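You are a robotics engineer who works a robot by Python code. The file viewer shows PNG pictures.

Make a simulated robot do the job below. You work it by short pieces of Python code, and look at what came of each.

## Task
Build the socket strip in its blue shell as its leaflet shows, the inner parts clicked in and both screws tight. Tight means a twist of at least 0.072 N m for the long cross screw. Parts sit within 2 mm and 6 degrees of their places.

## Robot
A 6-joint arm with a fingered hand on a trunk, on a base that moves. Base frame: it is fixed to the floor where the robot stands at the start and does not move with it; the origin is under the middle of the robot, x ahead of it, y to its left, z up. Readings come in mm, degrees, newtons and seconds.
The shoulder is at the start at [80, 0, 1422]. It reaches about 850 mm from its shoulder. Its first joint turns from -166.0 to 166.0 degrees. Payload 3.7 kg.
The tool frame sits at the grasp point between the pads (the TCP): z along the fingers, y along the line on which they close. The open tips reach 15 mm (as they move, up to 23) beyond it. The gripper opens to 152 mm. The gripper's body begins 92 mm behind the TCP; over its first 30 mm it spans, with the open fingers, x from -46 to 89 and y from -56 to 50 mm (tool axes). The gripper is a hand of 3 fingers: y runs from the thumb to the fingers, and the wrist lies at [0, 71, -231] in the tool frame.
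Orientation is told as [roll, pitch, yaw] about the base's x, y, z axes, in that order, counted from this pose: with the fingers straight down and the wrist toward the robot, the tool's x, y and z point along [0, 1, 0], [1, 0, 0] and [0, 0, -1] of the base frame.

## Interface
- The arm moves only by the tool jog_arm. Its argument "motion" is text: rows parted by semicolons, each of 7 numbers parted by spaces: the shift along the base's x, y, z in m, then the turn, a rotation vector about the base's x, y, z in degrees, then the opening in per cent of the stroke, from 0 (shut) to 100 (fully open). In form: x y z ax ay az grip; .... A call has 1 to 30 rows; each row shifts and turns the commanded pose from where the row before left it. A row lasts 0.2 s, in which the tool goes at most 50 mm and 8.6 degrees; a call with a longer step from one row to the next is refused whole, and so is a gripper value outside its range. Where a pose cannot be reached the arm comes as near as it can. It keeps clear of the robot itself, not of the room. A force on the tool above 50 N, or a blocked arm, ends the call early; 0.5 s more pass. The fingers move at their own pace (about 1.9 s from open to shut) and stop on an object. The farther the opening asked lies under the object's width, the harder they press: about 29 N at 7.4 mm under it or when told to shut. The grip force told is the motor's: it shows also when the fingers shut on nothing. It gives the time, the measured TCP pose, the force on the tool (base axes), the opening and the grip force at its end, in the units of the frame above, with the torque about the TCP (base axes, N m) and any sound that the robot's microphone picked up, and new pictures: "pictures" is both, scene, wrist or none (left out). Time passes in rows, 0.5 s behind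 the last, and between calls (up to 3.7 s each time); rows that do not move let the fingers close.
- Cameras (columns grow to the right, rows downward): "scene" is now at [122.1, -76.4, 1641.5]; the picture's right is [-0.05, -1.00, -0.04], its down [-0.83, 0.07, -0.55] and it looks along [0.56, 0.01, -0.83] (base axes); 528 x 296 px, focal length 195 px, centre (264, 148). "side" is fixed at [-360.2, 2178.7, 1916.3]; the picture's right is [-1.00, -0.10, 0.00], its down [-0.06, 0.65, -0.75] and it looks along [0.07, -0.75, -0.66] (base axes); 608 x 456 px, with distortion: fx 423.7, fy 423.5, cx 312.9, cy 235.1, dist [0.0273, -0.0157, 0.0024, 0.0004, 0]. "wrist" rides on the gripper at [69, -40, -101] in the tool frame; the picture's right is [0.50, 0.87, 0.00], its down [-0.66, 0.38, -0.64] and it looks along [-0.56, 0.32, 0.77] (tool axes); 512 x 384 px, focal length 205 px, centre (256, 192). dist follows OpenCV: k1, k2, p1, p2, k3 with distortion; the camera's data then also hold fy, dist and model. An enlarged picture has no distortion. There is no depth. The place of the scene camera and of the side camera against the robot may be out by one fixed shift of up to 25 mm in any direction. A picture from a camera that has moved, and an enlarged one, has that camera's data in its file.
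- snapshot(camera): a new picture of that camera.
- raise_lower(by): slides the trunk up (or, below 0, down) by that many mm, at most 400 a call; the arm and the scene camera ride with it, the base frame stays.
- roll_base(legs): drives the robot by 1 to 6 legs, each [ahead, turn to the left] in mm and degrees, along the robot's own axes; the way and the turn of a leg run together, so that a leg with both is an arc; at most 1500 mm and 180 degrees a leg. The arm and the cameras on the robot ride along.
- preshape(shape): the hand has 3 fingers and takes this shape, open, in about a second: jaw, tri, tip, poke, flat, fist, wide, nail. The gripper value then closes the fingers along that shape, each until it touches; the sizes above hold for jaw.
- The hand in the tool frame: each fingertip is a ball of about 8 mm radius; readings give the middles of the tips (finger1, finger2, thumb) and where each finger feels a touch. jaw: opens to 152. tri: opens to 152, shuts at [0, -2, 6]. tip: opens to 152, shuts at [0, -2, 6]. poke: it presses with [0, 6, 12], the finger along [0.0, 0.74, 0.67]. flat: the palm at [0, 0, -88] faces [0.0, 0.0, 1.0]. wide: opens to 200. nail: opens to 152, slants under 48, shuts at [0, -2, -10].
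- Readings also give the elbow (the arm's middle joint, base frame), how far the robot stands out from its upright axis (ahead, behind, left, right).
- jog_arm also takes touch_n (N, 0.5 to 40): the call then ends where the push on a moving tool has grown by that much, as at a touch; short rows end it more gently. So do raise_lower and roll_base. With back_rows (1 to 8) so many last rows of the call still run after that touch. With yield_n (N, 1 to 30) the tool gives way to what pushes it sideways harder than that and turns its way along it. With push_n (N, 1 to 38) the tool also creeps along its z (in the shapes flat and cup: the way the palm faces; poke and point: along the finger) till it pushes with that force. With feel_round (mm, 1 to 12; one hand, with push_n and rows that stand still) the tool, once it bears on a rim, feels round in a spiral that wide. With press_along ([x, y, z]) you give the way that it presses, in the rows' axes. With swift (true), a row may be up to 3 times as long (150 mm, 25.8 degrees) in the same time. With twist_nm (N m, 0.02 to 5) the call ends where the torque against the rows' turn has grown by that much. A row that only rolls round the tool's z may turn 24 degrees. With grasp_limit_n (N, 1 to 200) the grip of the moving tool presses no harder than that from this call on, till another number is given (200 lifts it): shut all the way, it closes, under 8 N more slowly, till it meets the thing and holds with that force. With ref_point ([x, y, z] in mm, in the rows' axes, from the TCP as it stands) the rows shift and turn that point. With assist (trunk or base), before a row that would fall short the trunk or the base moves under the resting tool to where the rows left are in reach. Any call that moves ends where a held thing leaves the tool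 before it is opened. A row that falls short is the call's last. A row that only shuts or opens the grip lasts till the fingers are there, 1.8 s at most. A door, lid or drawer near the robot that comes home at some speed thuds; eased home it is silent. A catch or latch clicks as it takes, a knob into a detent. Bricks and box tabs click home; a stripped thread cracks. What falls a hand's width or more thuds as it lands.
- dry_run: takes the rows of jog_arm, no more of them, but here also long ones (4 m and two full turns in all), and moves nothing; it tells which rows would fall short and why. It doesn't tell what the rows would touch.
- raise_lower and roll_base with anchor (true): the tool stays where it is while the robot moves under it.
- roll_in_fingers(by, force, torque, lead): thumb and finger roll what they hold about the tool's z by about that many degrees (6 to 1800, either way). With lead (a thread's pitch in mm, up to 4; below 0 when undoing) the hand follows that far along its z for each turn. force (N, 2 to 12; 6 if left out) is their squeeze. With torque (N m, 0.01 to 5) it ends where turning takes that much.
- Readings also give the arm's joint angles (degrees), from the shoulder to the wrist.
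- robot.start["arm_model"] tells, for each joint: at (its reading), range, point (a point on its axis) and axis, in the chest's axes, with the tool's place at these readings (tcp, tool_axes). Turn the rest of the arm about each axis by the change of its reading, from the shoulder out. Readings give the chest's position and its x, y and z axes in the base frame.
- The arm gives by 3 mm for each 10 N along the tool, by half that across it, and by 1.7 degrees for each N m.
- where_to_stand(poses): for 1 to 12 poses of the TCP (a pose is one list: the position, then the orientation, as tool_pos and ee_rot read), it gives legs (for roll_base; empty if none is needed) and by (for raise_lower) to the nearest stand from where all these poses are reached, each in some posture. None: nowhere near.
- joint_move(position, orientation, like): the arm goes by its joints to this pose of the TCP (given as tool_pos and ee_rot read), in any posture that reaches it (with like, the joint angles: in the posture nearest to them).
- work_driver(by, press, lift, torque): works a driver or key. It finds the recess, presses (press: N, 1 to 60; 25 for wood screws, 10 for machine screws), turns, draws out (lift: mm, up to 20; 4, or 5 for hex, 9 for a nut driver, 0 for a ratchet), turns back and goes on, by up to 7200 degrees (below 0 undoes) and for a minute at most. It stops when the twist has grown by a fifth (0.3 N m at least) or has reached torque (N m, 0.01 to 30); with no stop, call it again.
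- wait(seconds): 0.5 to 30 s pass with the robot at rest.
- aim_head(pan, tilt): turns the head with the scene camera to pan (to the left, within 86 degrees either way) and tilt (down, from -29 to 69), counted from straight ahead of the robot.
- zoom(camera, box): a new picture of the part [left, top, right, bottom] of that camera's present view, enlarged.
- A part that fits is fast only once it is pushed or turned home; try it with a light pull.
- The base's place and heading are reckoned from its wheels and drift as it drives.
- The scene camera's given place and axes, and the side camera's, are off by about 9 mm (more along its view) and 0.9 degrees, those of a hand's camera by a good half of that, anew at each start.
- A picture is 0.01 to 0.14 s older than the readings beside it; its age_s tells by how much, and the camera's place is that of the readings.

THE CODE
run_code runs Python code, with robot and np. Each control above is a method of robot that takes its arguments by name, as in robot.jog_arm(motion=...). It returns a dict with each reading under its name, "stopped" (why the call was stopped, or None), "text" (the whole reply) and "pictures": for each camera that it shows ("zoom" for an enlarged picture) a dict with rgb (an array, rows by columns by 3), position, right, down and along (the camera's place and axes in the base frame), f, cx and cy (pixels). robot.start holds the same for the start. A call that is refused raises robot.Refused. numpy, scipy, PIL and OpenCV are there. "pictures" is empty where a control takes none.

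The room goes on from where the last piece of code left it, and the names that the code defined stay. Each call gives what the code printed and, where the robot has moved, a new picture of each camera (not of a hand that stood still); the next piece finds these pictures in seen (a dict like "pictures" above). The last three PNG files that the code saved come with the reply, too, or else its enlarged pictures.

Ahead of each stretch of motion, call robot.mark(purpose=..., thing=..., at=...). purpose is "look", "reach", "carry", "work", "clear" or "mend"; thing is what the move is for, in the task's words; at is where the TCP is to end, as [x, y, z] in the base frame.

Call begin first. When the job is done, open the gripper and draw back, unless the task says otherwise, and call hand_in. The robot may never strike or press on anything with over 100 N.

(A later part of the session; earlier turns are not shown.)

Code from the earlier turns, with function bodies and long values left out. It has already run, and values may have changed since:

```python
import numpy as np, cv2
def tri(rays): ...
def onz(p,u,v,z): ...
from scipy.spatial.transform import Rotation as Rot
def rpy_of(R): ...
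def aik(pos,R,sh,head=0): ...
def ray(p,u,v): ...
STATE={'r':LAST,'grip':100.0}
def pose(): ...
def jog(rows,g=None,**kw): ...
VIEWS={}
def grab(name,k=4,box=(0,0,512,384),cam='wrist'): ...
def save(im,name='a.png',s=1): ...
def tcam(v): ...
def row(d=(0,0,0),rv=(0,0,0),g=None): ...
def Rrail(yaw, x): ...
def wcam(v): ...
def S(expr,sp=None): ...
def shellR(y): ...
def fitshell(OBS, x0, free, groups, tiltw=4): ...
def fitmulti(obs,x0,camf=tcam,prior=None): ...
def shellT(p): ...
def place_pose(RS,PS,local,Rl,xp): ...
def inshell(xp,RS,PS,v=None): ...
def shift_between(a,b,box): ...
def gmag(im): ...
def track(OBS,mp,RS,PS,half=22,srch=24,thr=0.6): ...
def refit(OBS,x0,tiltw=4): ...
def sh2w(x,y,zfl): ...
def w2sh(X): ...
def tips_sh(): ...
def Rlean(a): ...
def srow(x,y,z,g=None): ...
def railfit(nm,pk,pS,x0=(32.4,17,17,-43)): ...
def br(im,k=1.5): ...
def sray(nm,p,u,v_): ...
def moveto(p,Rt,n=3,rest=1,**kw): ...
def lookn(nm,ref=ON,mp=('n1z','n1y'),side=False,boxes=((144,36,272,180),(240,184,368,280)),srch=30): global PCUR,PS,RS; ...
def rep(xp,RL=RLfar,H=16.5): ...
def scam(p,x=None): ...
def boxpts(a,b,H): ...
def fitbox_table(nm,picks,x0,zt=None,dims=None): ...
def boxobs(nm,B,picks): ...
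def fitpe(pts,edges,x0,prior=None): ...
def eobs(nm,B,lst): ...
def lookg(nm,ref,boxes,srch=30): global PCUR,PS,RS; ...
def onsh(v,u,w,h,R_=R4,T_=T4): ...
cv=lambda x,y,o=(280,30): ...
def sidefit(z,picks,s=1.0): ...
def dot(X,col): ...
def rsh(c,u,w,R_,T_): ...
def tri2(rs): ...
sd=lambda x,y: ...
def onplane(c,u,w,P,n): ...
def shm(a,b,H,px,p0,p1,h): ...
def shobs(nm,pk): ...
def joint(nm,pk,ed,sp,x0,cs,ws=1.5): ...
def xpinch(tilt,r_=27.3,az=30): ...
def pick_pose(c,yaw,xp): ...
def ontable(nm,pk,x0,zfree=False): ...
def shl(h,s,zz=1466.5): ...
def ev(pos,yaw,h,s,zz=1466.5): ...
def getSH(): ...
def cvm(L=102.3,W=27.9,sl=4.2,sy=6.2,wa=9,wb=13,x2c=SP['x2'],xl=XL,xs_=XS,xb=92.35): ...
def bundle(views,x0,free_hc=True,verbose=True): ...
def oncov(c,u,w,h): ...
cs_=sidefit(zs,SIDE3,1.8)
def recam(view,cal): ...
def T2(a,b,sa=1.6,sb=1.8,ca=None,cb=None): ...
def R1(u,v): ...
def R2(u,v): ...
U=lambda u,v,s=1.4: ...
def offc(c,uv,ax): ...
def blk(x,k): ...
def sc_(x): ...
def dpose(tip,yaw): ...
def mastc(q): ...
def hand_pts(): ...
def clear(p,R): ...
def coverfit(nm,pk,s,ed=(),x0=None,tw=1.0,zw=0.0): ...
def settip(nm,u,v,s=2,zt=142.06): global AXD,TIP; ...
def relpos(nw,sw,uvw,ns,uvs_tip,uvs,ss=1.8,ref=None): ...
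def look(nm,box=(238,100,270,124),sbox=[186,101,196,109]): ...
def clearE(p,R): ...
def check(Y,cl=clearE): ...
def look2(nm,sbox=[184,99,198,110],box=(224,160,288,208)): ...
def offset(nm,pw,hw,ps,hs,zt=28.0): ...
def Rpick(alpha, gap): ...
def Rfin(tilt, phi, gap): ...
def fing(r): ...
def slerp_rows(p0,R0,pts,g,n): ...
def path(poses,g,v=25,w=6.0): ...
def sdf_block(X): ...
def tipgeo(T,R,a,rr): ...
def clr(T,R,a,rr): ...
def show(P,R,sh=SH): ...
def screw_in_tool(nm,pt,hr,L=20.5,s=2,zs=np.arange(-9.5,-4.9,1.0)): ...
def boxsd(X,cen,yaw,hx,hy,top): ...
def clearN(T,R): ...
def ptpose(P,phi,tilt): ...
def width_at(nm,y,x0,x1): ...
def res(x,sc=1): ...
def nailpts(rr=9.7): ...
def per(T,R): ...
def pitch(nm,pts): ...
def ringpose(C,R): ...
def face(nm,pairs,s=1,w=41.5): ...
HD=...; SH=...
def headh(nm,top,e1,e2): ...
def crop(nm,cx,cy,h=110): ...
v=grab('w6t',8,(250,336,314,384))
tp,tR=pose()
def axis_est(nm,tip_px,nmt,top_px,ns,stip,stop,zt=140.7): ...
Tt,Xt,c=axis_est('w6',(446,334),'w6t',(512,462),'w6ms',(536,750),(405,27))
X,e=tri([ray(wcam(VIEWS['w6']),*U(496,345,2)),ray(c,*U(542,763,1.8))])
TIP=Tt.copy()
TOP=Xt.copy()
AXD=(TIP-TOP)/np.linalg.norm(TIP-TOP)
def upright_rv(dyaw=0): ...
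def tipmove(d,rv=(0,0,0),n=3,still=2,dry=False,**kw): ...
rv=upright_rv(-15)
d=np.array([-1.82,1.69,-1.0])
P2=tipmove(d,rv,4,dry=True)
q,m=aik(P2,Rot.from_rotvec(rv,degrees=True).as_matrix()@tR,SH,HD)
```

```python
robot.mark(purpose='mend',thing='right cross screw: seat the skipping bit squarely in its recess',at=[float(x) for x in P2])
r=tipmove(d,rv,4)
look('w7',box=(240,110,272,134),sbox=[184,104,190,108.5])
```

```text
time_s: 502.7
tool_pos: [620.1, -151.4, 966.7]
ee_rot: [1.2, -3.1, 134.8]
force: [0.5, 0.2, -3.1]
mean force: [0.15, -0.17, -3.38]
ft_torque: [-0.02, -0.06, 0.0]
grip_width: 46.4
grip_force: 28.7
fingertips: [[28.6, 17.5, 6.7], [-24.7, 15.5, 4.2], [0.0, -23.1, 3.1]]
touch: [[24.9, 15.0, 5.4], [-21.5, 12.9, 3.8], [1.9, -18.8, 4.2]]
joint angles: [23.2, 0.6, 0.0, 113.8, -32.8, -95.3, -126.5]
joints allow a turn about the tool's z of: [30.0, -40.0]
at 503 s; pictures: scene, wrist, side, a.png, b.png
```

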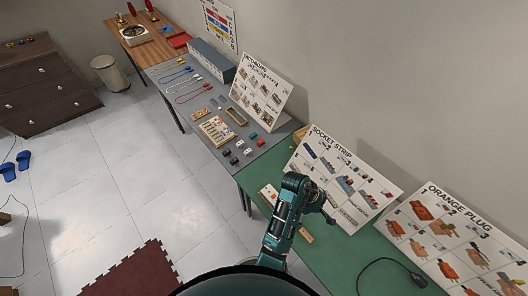

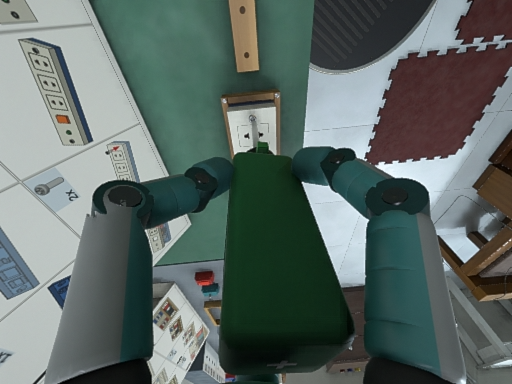

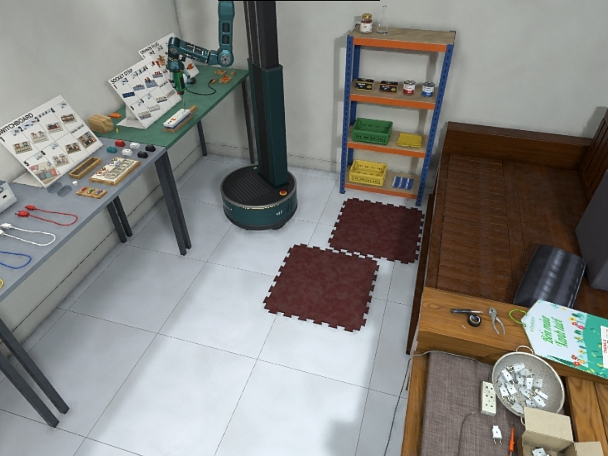

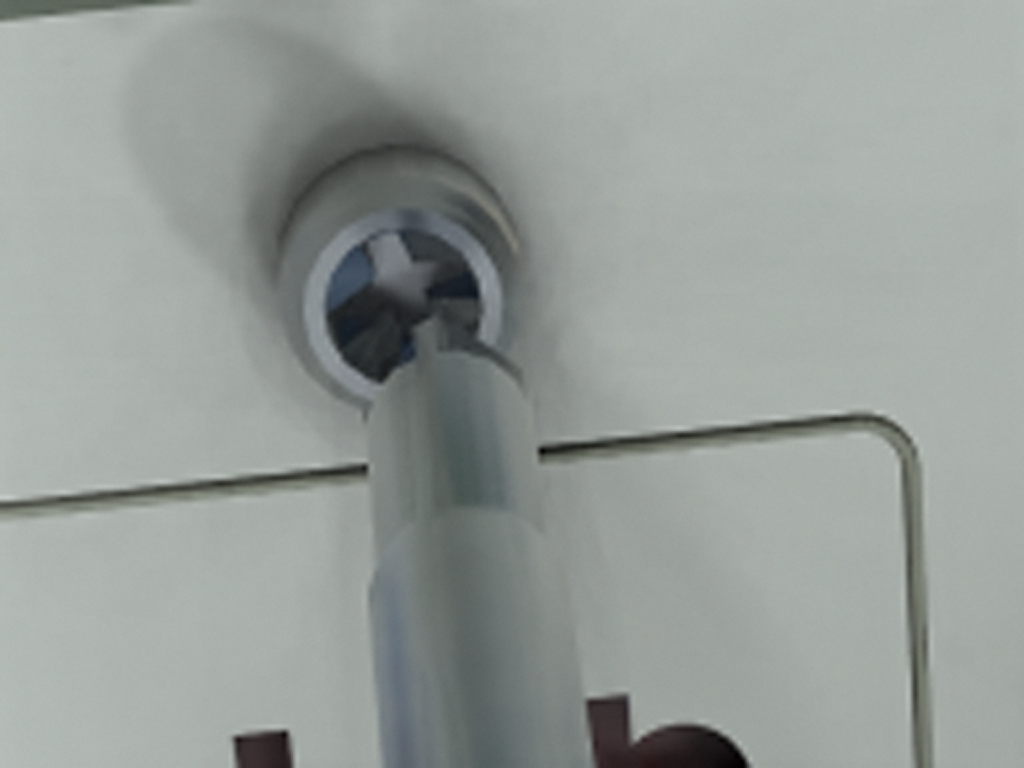

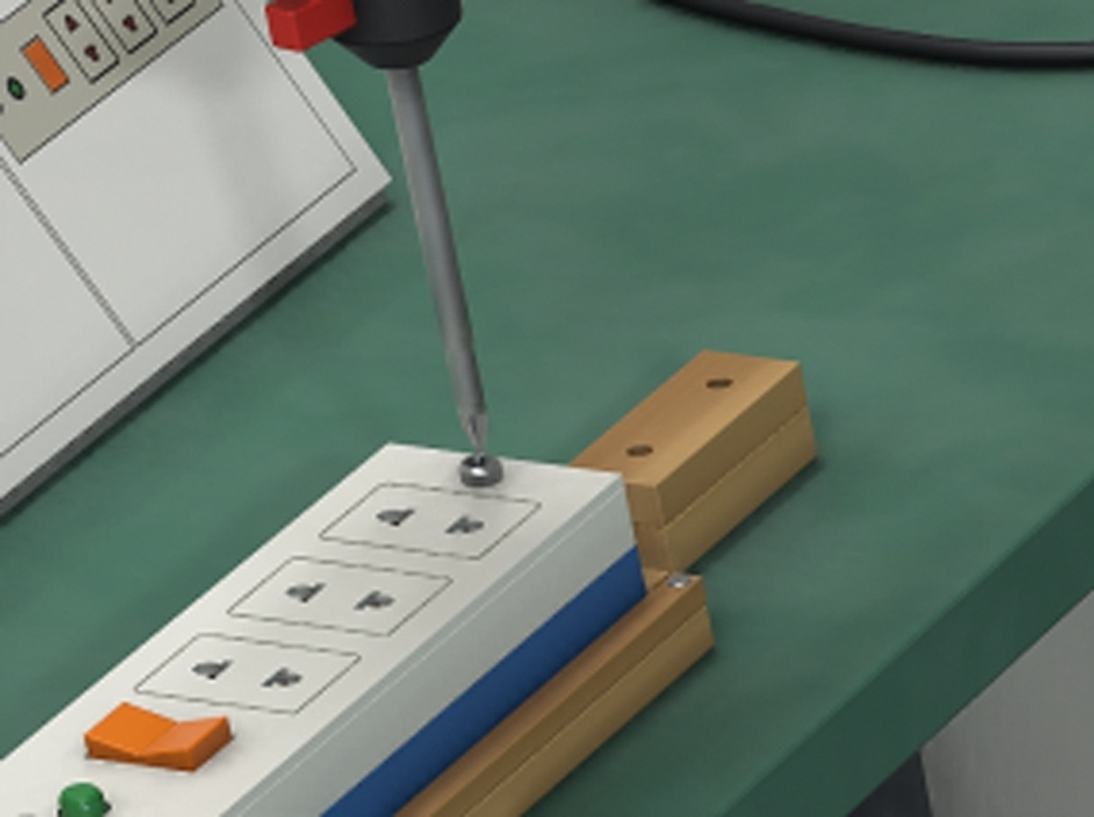

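```python
X,dd,c=relpos('w7',2,(403,305),'w7s',(481,450),(480,462))
d=np.array([dd[0],dd[1],-1.0])
r=tipmove(d,n=2)
look('w8',box=(240,110,272,134),sbox=[184,104,190,108.5])
```

```text
target [ 618.  -142.1  823.2] [0.2, 0.2] minus tip [ 1.21 -0.44 -2.92]
time_s: 503.9
tool_pos: [622.0, -149.4, 965.7]
ee_rot: [1.2, -3.1, 134.8]
force: [0.0, 0.4, -2.8]
mean force: [-0.12, -0.13, -3.16]
ft_torque: [0.0, 0.01, 0.01]
grip_width: 46.4
grip_force: 29.3
fingertips: [[28.6, 17.5, 6.7], [-24.7, 15.5, 4.2], [0.8, -23.4, 4.1]]
touch: [[25.1, 14.5, 5.1], [-21.6, 12.7, 4.5], [2.6, -19.1, 3.5]]
joint angles: [23.2, 0.8, 0.0, 113.4, -32.8, -95.0, -126.3]
joints allow a turn about the tool's z of: [30.0, -40.0]
at 504 s; pictures: scene, wrist, side, a.png, b.png
```

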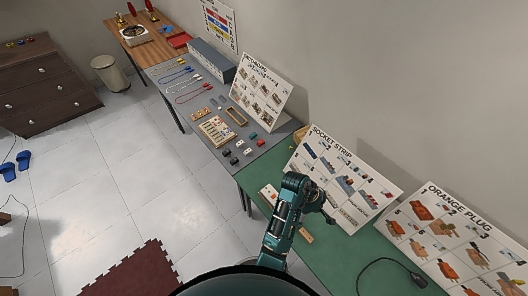

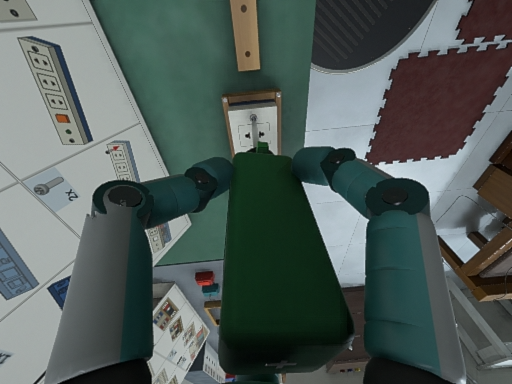

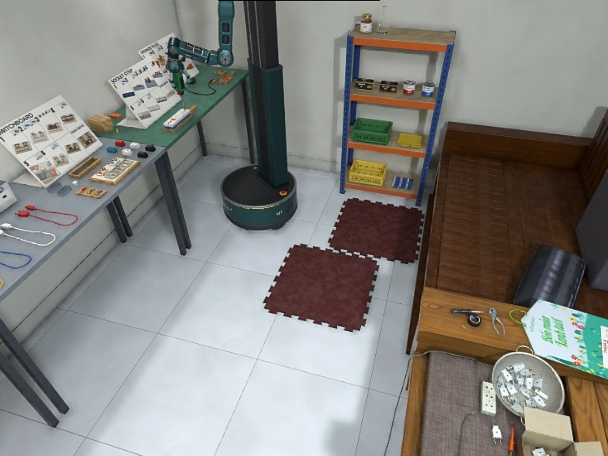

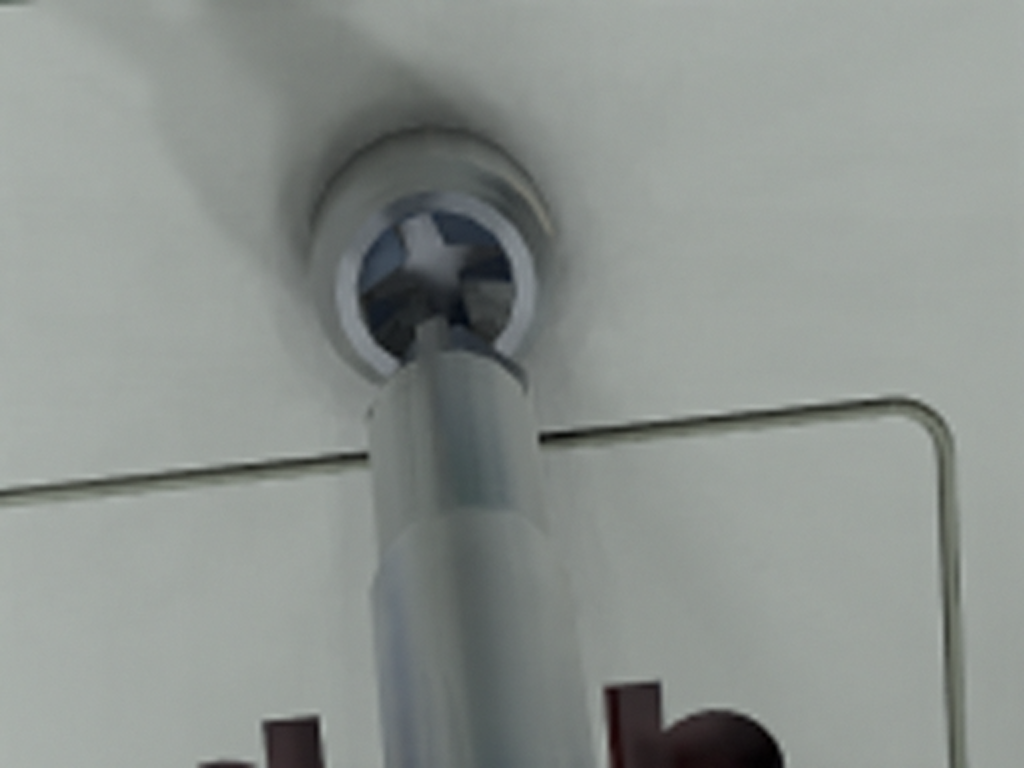

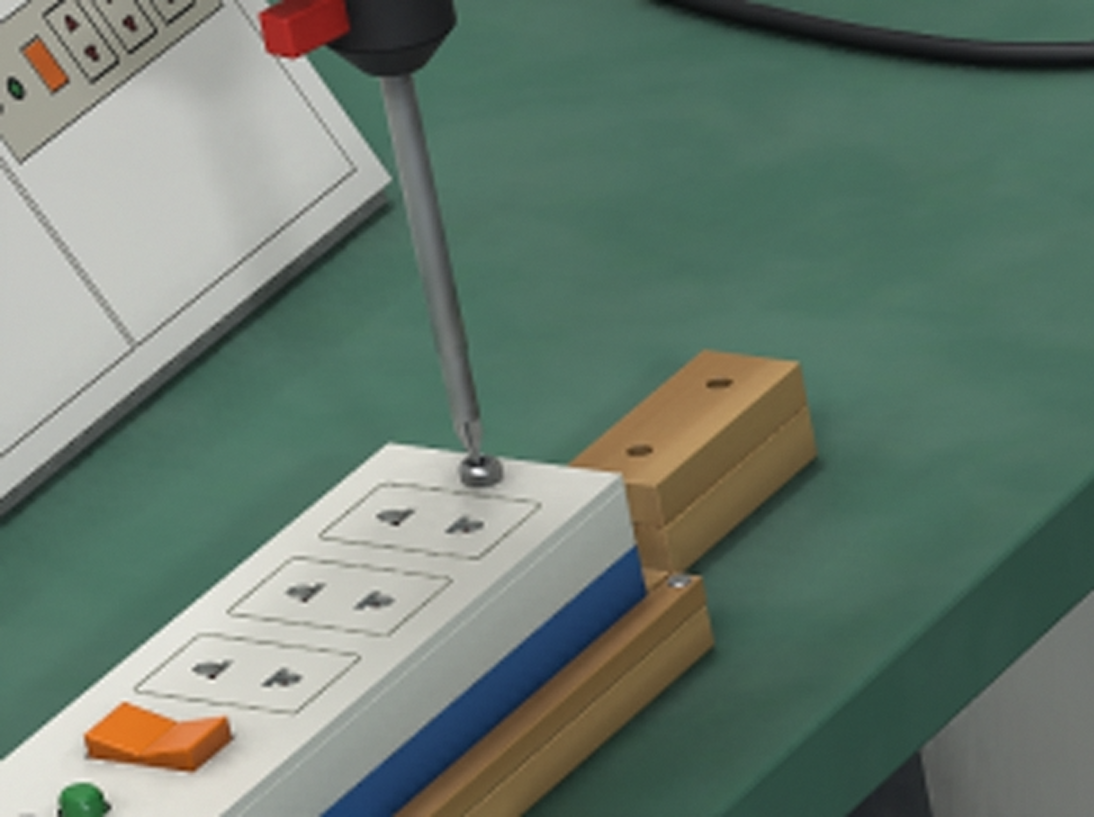

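```python
X,dd,c=relpos('w8',2,(436,289),'w8s',(476,459),(480,462))
tp,tR=pose()
rows=[row((dd[0]*0.5,dd[1]*0.5,-0.5),g=0)]*2+[row((0,0,-0.8),g=0)]*8
r=jog(rows,touch_n=4)
look('w9',box=(240,110,272,134),sbox=[184,104,190,108.5])
```

```text
target [ 618.6 -140.9  823.9] [0.1, 0.1] minus tip [-0.1  -1.27 -1.23]
time_s: 506.5
tool_pos: [621.7, -151.5, 960.8]
ee_rot: [0.9, -3.2, 134.8]
force: [0.8, 0.8, -1.3]
ft_torque: [0.05, -0.04, -0.04]
grip_width: 46.3
grip_force: 29.3
fingertips: [[28.6, 17.5, 6.7], [-24.7, 15.5, 4.2], [0.8, -23.4, 4.1]]
touch: [[24.6, 15.2, 5.0], [-20.5, 12.5, 4.0], [1.5, -19.2, 3.7]]
joint angles: [23.7, 0.4, 0.0, 112.8, -32.5, -94.0, -126.2]
joints allow a turn about the tool's z of: [30.0, -40.0]
stopped in row 10: the force on the tool changed by as much as was asked; the commanded pose now lies on the row's line, as far along as the tool got
at 506 s; pictures: scene, wrist, side, a.png, b.png
```

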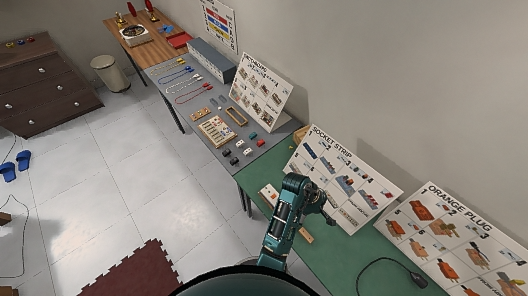

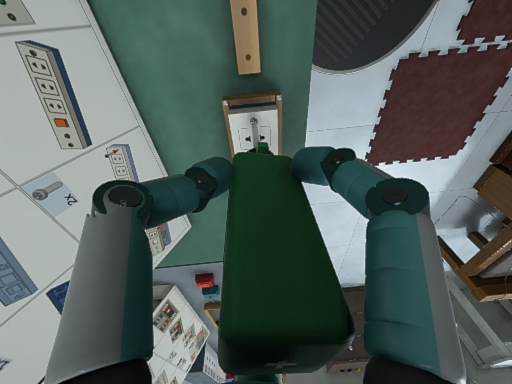

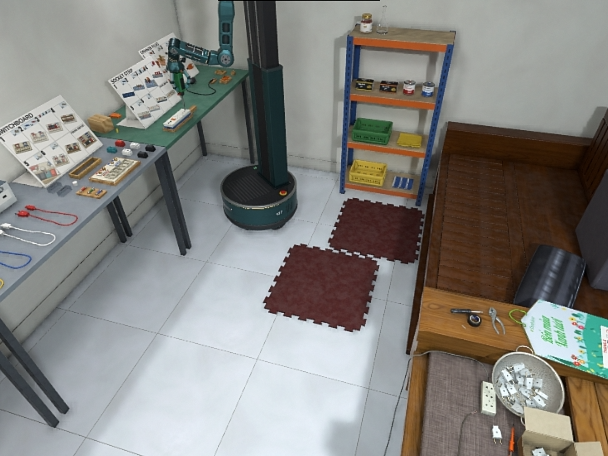

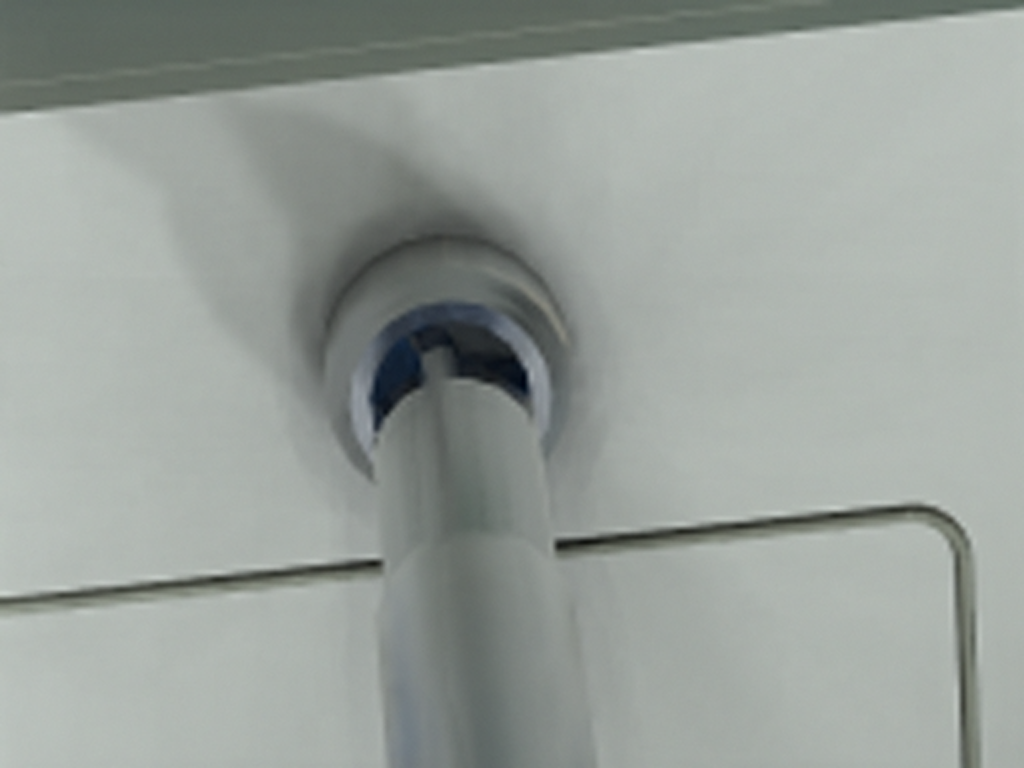

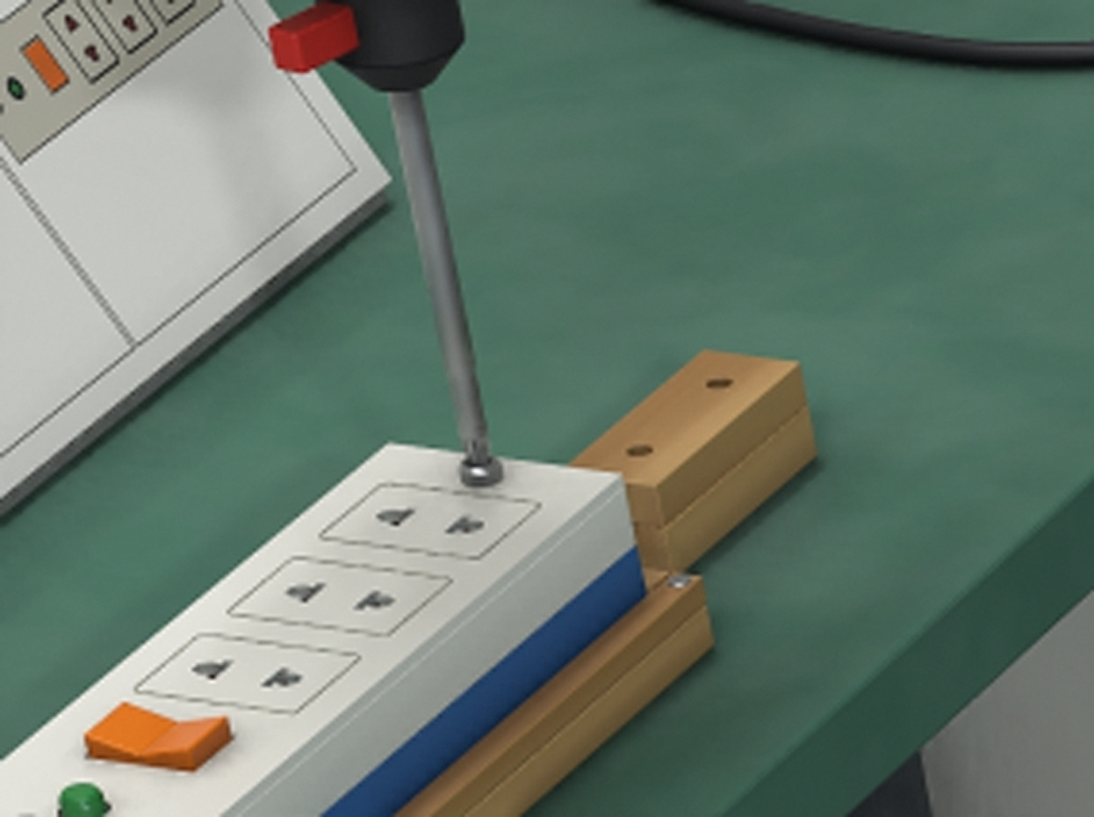

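```python
robot.mark(purpose='work',thing='right cross screw: tighten it and feel its twist',at=[float(x) for x in pose()[0]])
r=jog([row((0.15,0.5,-0.7),g=0)]*2+[row(g=0)]*3)
tp,tR=pose()
if r['force'][2]<6.5:
    r=jog([row((0,0,0),(0,0,-1.0),0)]*20,ref_point=[float(x) for x in tR@TIP],twist_nm=0.1)
look('w10',box=(240,110,272,134),sbox=[184,104,190,108.5])
```

```text
time_s: 508.0
tool_pos: [620.3, -151.0, 960.0]
ee_rot: [1.0, -3.1, 134.7]
force: [0.9, 0.0, 3.1]
mean force: [0.1, -0.34, 2.52]
ft_torque: [0.0, 0.01, -0.01]
grip_width: 46.4
grip_force: 28.6
fingertips: [[28.8, 16.7, 4.8], [-24.7, 15.5, 4.2], [0.8, -23.4, 4.1]]
touch: [[24.3, 15.1, 4.4], [-20.9, 12.7, 4.5], [2.3, -19.3, 3.3]]
joint angles: [23.4, 0.4, 0.0, 112.7, -32.7, -94.0, -125.9]
joints allow a turn about the tool's z of: [30.0, -40.0]
time_s: 509.0
tool_pos: [620.8, -150.1, 961.9]
ee_rot: [1.1, -3.0, 134.0]
force: [0.4, -0.4, 1.0]
ft_torque: [0.0, 0.03, -0.02]
grip_width: 46.4
grip_force: 28.9
fingertips: [[29.4, 17.6, 6.2], [-24.7, 15.5, 4.2], [0.8, -23.4, 4.1]]
touch: [[25.6, 15.1, 5.2], [-21.5, 12.9, 4.1], [1.1, -19.1, 4.5]]
joint angles: [23.2, 0.5, 0.0, 112.9, -33.2, -94.7, -125.2]
joints allow a turn about the tool's z of: [30.0, -40.0]
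stopped in row 3: the torque grew by the amount asked; the commanded pose is now the measured one
at 509 s; pictures: scene, wrist, side, a.png, b.png
```

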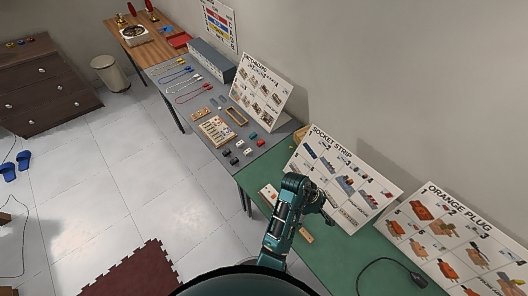

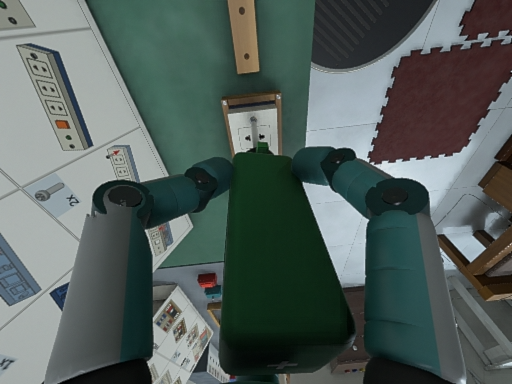

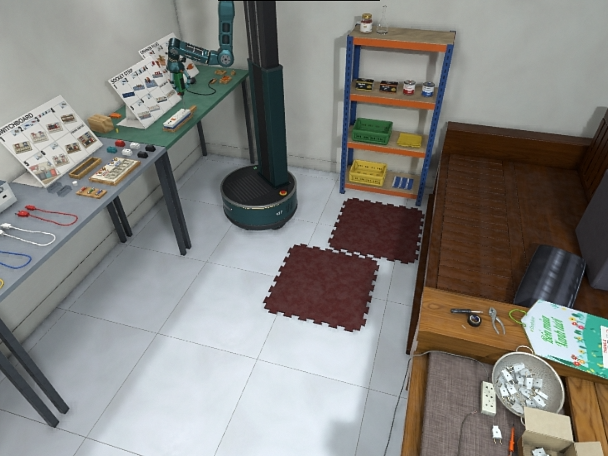

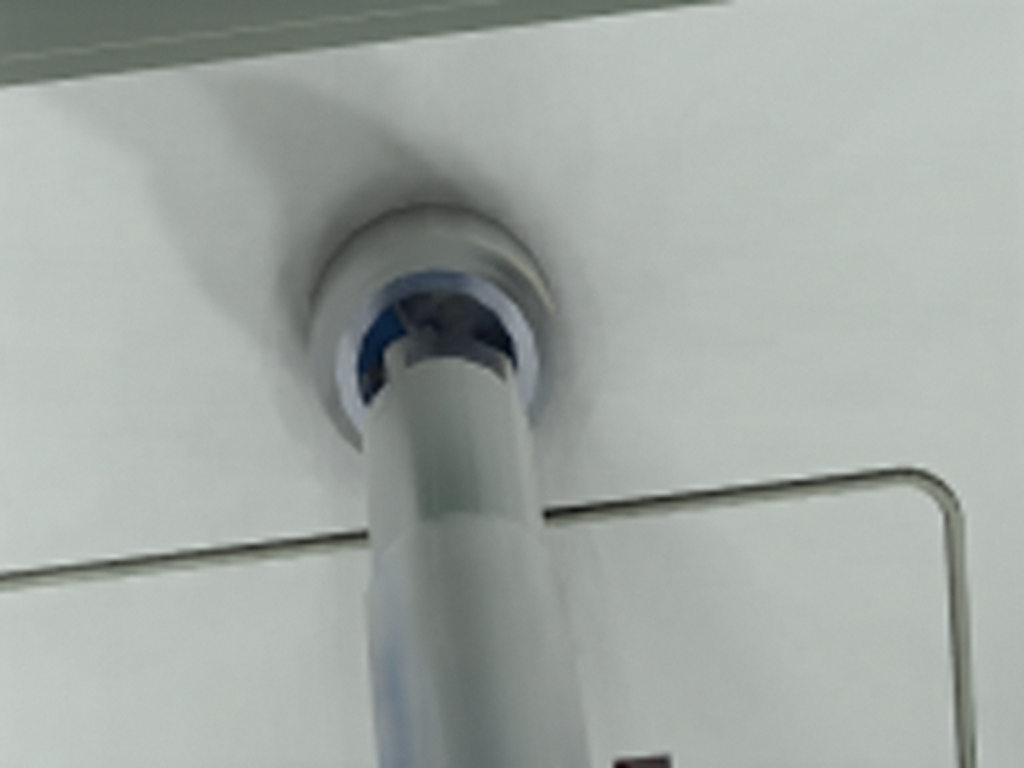

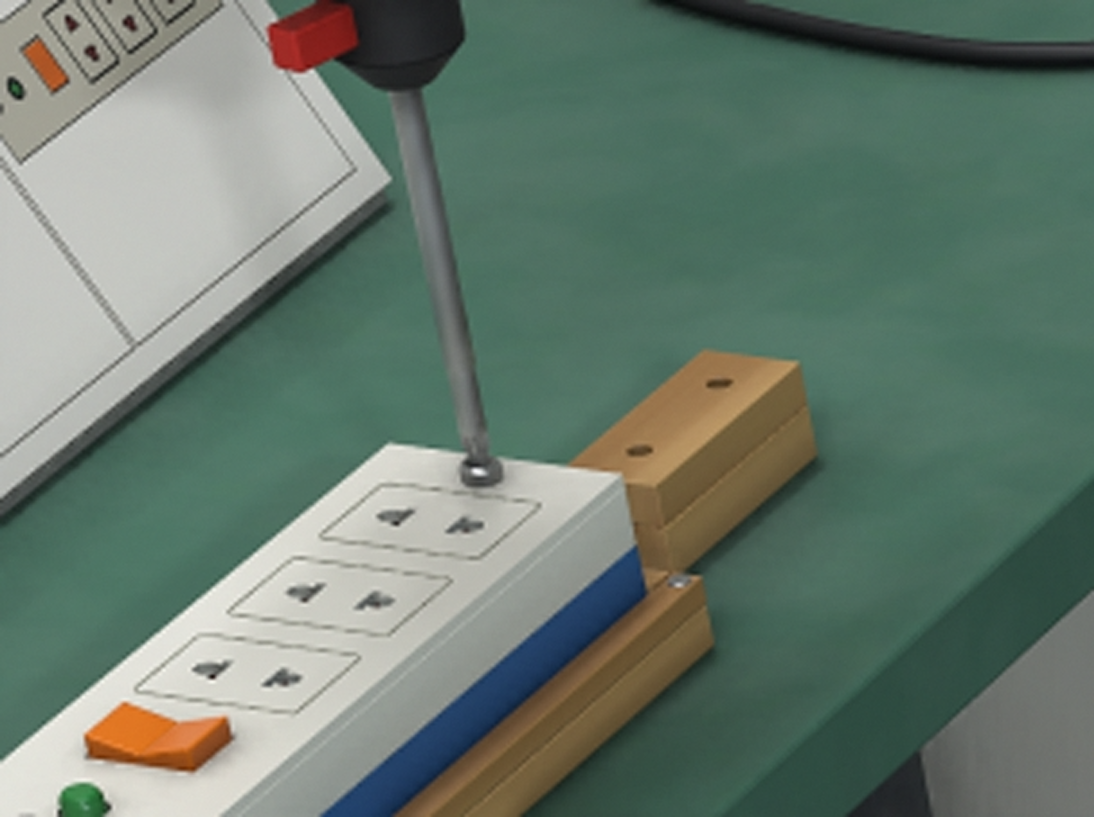

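```python
tp,tR=pose()
for dy in (-20,-30,-40,-50,30,45,60,70):
    R2=Rot.from_euler('z',dy,degrees=True).as_matrix()@tR;P2=tp+tR@TIP-R2@TIP
    q,m=aik(P2,R2,SH,HD);print(dy,None if q is None else q.round(0),round(m,1),None if q is None else round(mastc(q)))
print(robot.start['arm_model'])
v=grab('w10b',16,(240,110,272,134));save(np.hstack([VIEWS['w9']['rgb'][60:280,130:330],VIEWS['w10']['rgb'][44:264,122:322],v['rgb'][44:264,122:322]]),'a.png',2.4)
```

```text
-20 [  23.    3.    0.  110.  -39. -106. -109.] 9.1 140
-30 [  23.    5.    0.  108.  -40. -111. -101.] 3.5 148
-40 [  23.    6.    0.  106.  -41. -117.  -94.] -2.1 155
-50 [  23.    7.    0.  105.  -40. -122.  -86.] -7.5 162
30 [  27.   -3.    0.  116.  -19.  -82. -153.] 19.0 108
45 [  30.   -3.    0.  117.   -8.  -78. -169.] 3.1 104
60 [ 32.  -3.   0. 117.   2. -77. 175.] -2.5 103
70 [ 34.  -3.   0. 117.  10. -78. 164.] 8.4 104
{'at': [50.91, 61.54, 0.0, 33.34, -36.89, -117.65, -65.13], 'range': [[-164.0, 164.0], [-66.0, 124.0], [0.0, 0.0], [2.0, 147.0], [-164.0, 164.0], [-115.0, 55.0], [-172.0, 172.0]], 'point': [[79.7, 66.4, 91.9], [79.7, 62.1, -6.3], [136.4, -9.8, -52.0], [279.5, -189.3, -127.1], [334.0, -257.5, -152.0], [445.8, -394.3, -130.8], [399.1, -398.2, -182.9]], 'axis': [[0.0002, -0.0438, -0.999], [-0.7761, -0.63, 0.0275], [0.0, 0.0, 0.0], [-0.7761, -0.63, 0.0275], [0.6283, -0.7688, 0.119], [-0.653, -0.438, 0.6178], [-0.6662, -0.0558, -0.7437]], 'slides': [False, False, False, False, False, False, False], 'tcp': [367.8, -404.8, -358.8], 'tool_axes': [[-0.0521, 0.9982, -0.0282], [0.9981, 0.0512, -0.0336], [-0.0321, -0.0299, -0.999]]}
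at 509 s; pictures: a.png
```

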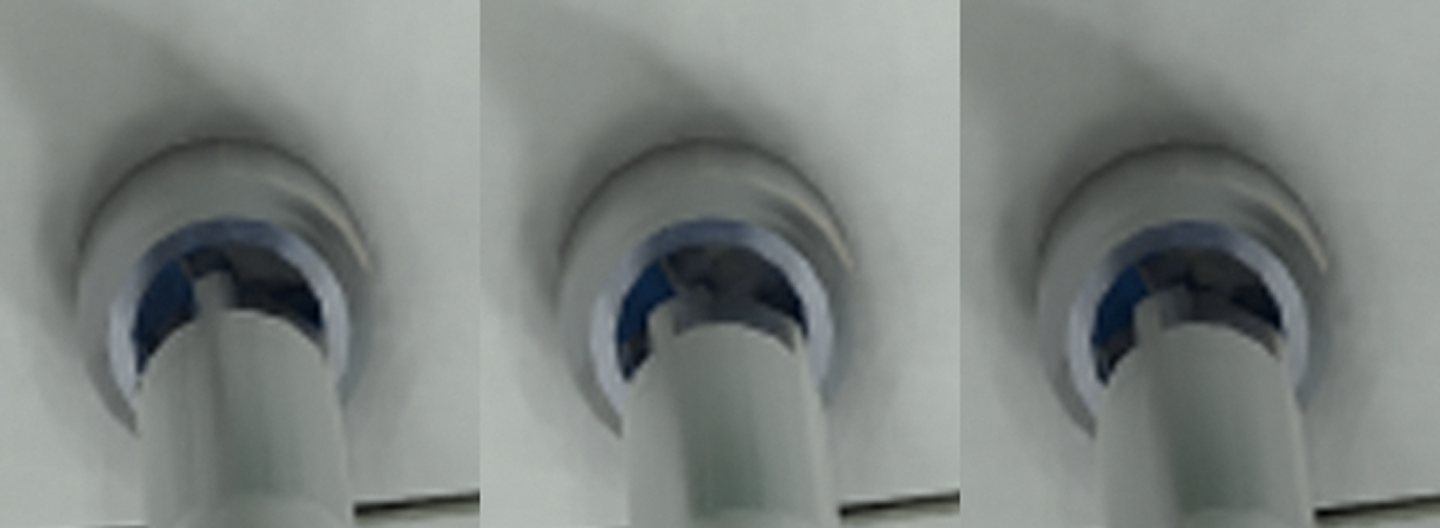

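```python
tp,tR=pose()
r=jog([row((0,0,0),(0,0,-3.5),0)]*3+[row((0,0,-0.3),(0,0,-3.5),0)]*2+[row(g=0)]*3,ref_point=[float(x) for x in tR@TIP])
look('w11',box=(240,110,272,134),sbox=[184,104,190,108.5])
```

```text
time_s: 511.2
tool_pos: [618.0, -151.2, 959.9]
ee_rot: [0.8, -2.8, 116.8]
force: [0.3, -0.4, -0.3]
mean force: [0.03, -0.39, 0.23]
ft_torque: [-0.01, -0.02, 0.05]
grip_width: 46.3
grip_force: 28.9
fingertips: [[28.9, 17.0, 5.0], [-24.7, 15.5, 4.2], [0.8, -23.4, 4.1]]
touch: [[24.5, 14.9, 5.0], [-20.8, 13.0, 4.3], [2.2, -18.3, 3.7]]
joint angles: [22.2, 2.7, 0.0, 110.0, -38.2, -103.8, -110.9]
joints allow a turn about the tool's z of: [20.0, -60.0]
at 511 s; pictures: scene, wrist, side, a.png, b.png
```

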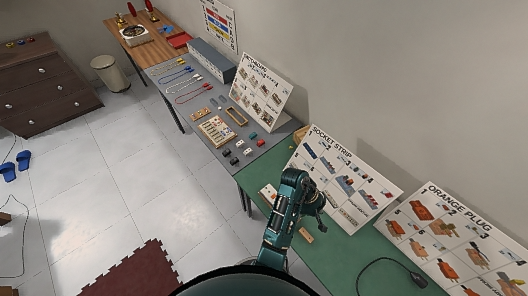

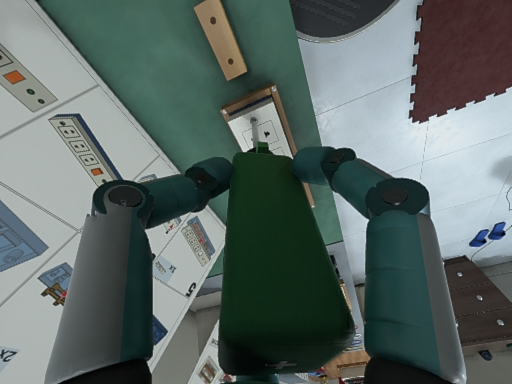

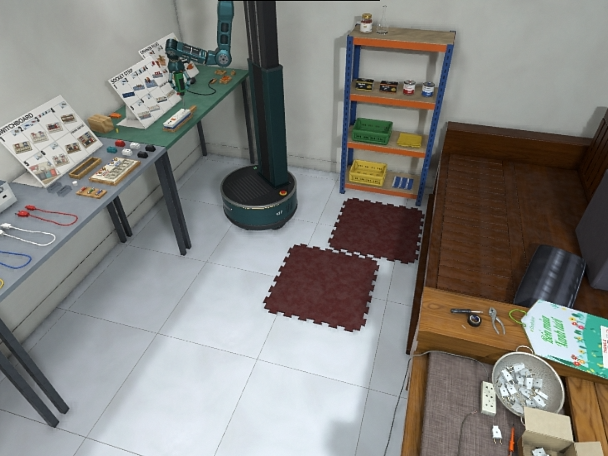

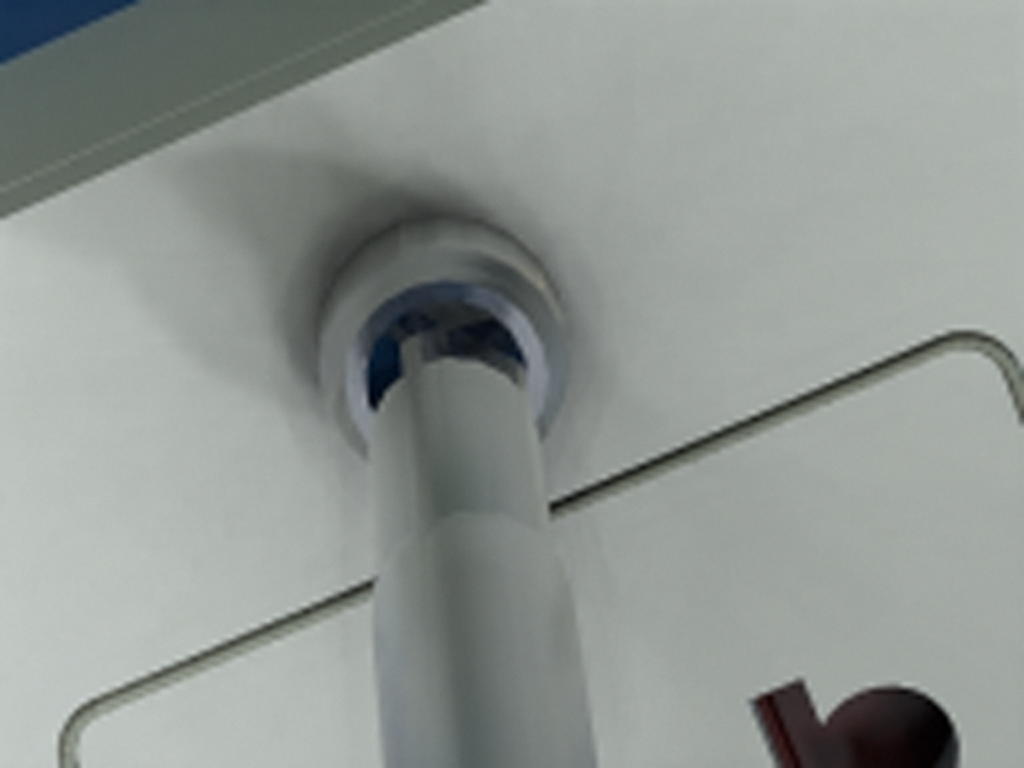

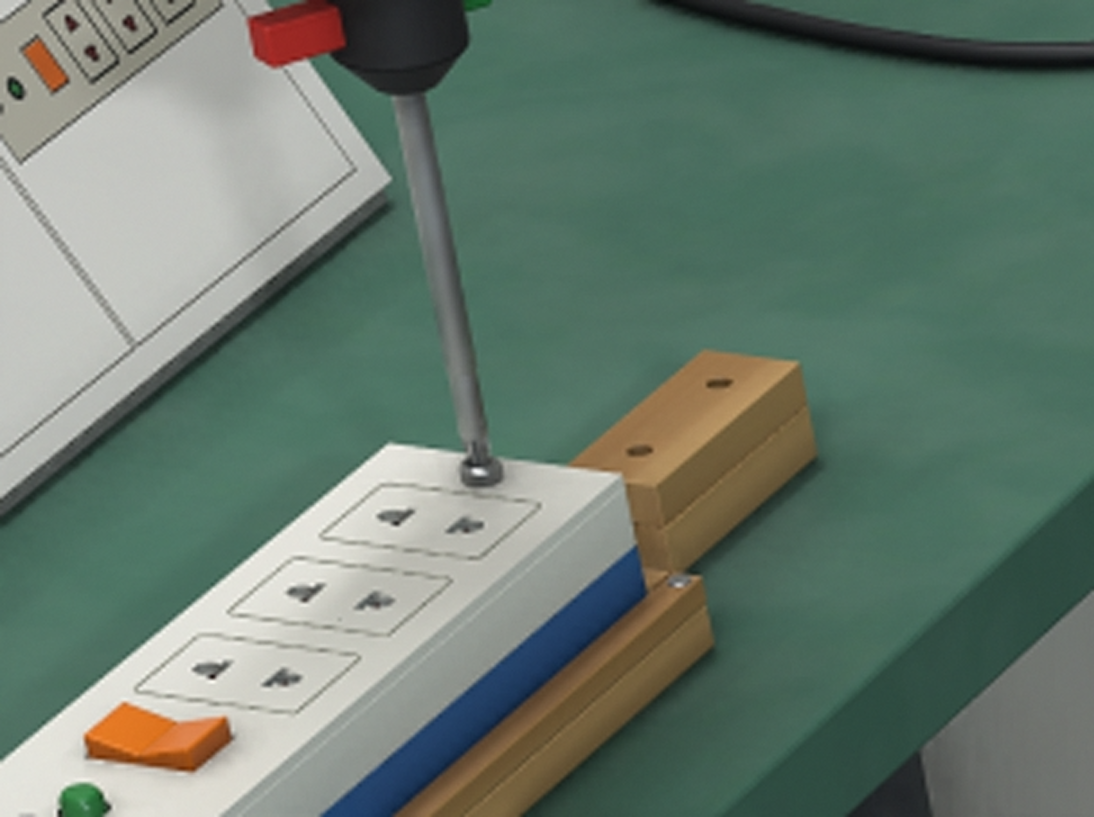

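```python
tp,tR=pose()
r=jog([row((0,0,0),(0,0,-0.6),0)]*20,ref_point=[float(x) for x in tR@TIP],twist_nm=0.09)
look('w12',box=(240,110,272,134),sbox=[184,104,190,108.5])
```

```text
time_s: 515.4
tool_pos: [616.3, -149.5, 961.1]
ee_rot: [1.3, -2.5, 111.8]
force: [0.8, -1.5, -2.1]
ft_torque: [-0.12, -0.02, 0.13]
grip_width: 45.3
grip_force: 28.9
fingertips: [[29.5, 16.2, 5.9], [-24.7, 15.5, 4.2], [0.8, -23.4, 4.1]]
touch: [[25.3, 14.7, 4.4], [-21.5, 12.8, 4.1], [2.3, -18.5, 4.5]]
joint angles: [21.8, 3.5, 0.0, 109.0, -39.4, -106.9, -107.2]
joints allow a turn about the tool's z of: [10.0, -60.0]
stopped in row 10: the torque grew by the amount asked; the commanded pose is now the measured one
at 515 s; pictures: scene, wrist, side, a.png, b.png
```

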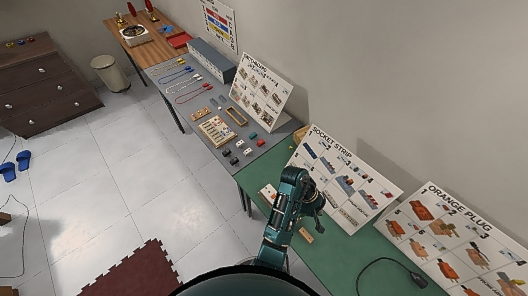

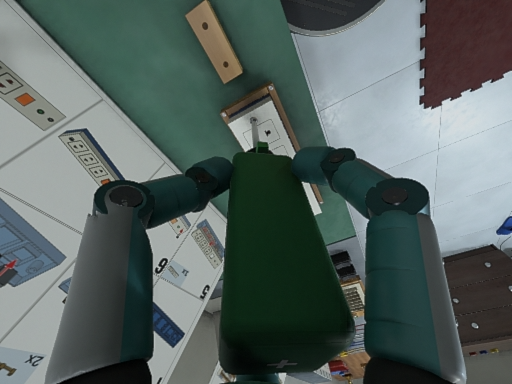

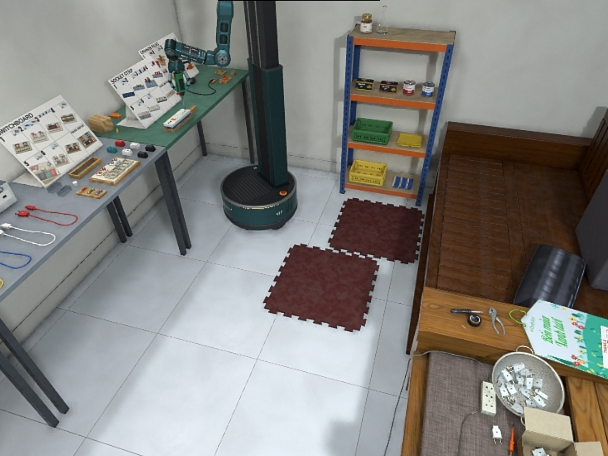

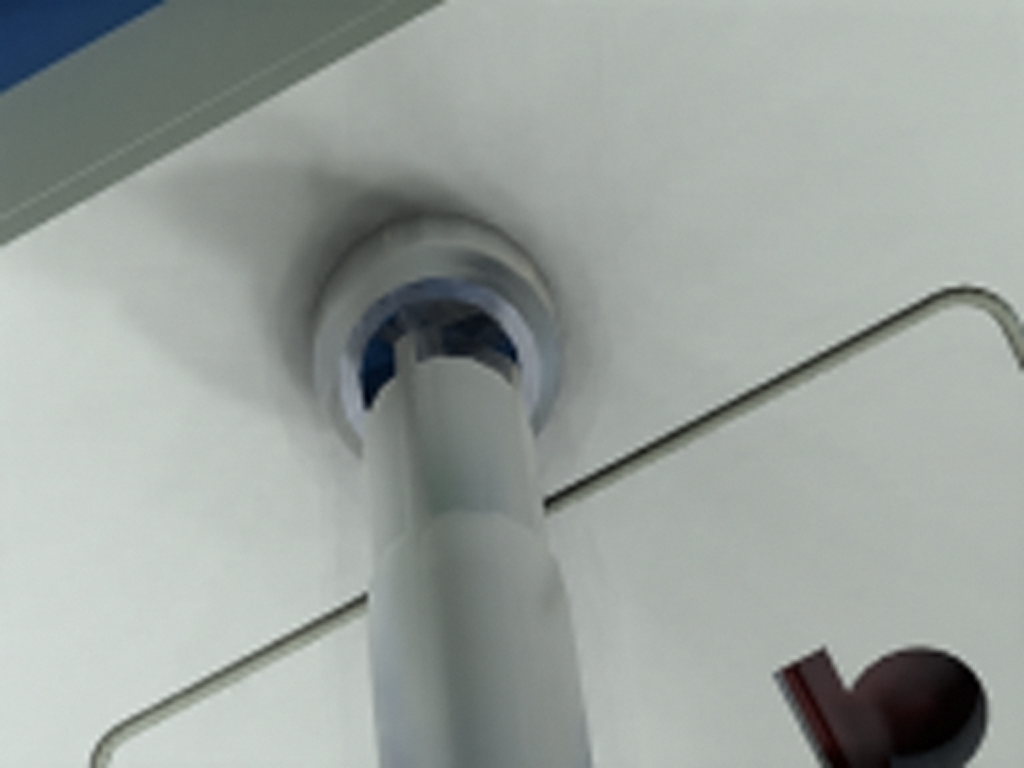

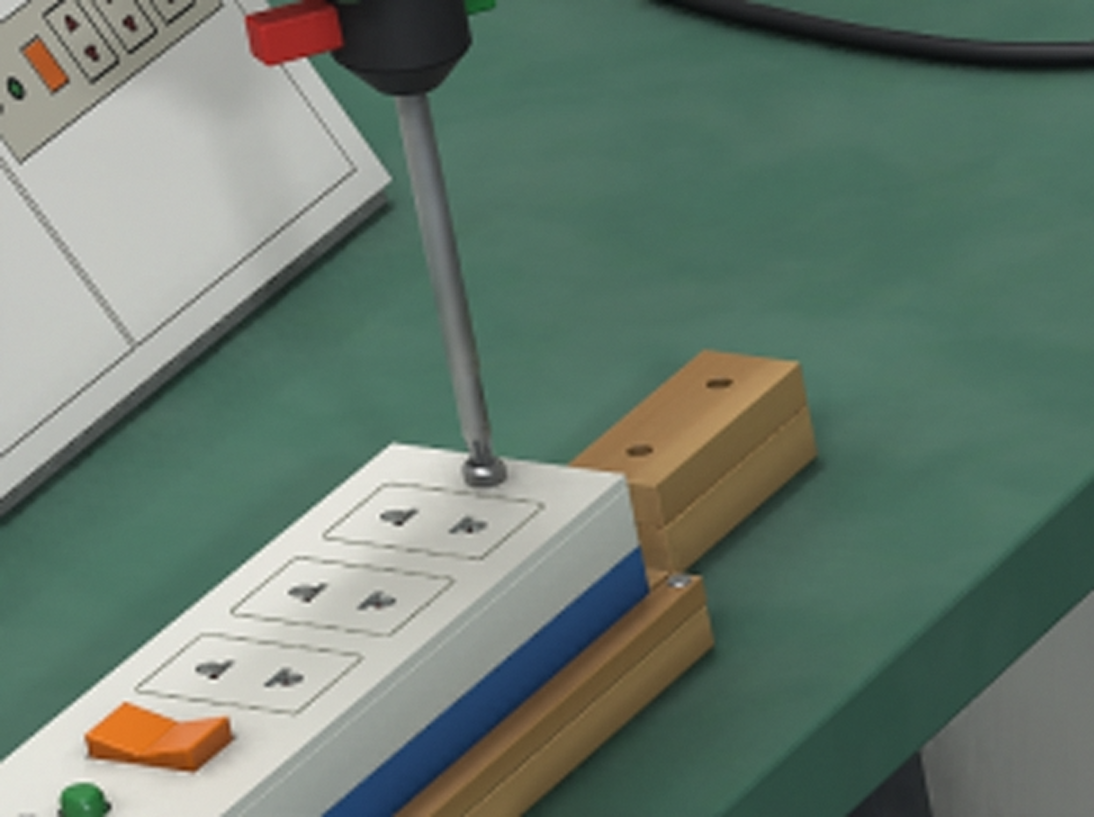

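```python
tp,tR=pose();rr=tR@TIP/1000
for i in range(2):
    r=robot.wait(seconds=0.5);STATE['r']=r
    F=np.array(r['force'])-[0,0,-3.2];tq=np.array(r['ft_torque'])
    print(r['time_s'],r['force'],r['ft_torque'],'twist about bit',(tq-np.cross(rr,F))[2].round(3))
v=grab('w13',8,(224,104,288,152));save(v['rgb'],'a.png',2)
```

```text
515.9 [-0.1, -0.5, -0.7] [-0.08, -0.03, 0.18] twist about bit 0.18
516.4 [-0.4, -0.7, 0.1] [-0.09, 0.0, 0.0] twist about bit -0.003
at 516 s; pictures: scene, wrist, side, a.png
```

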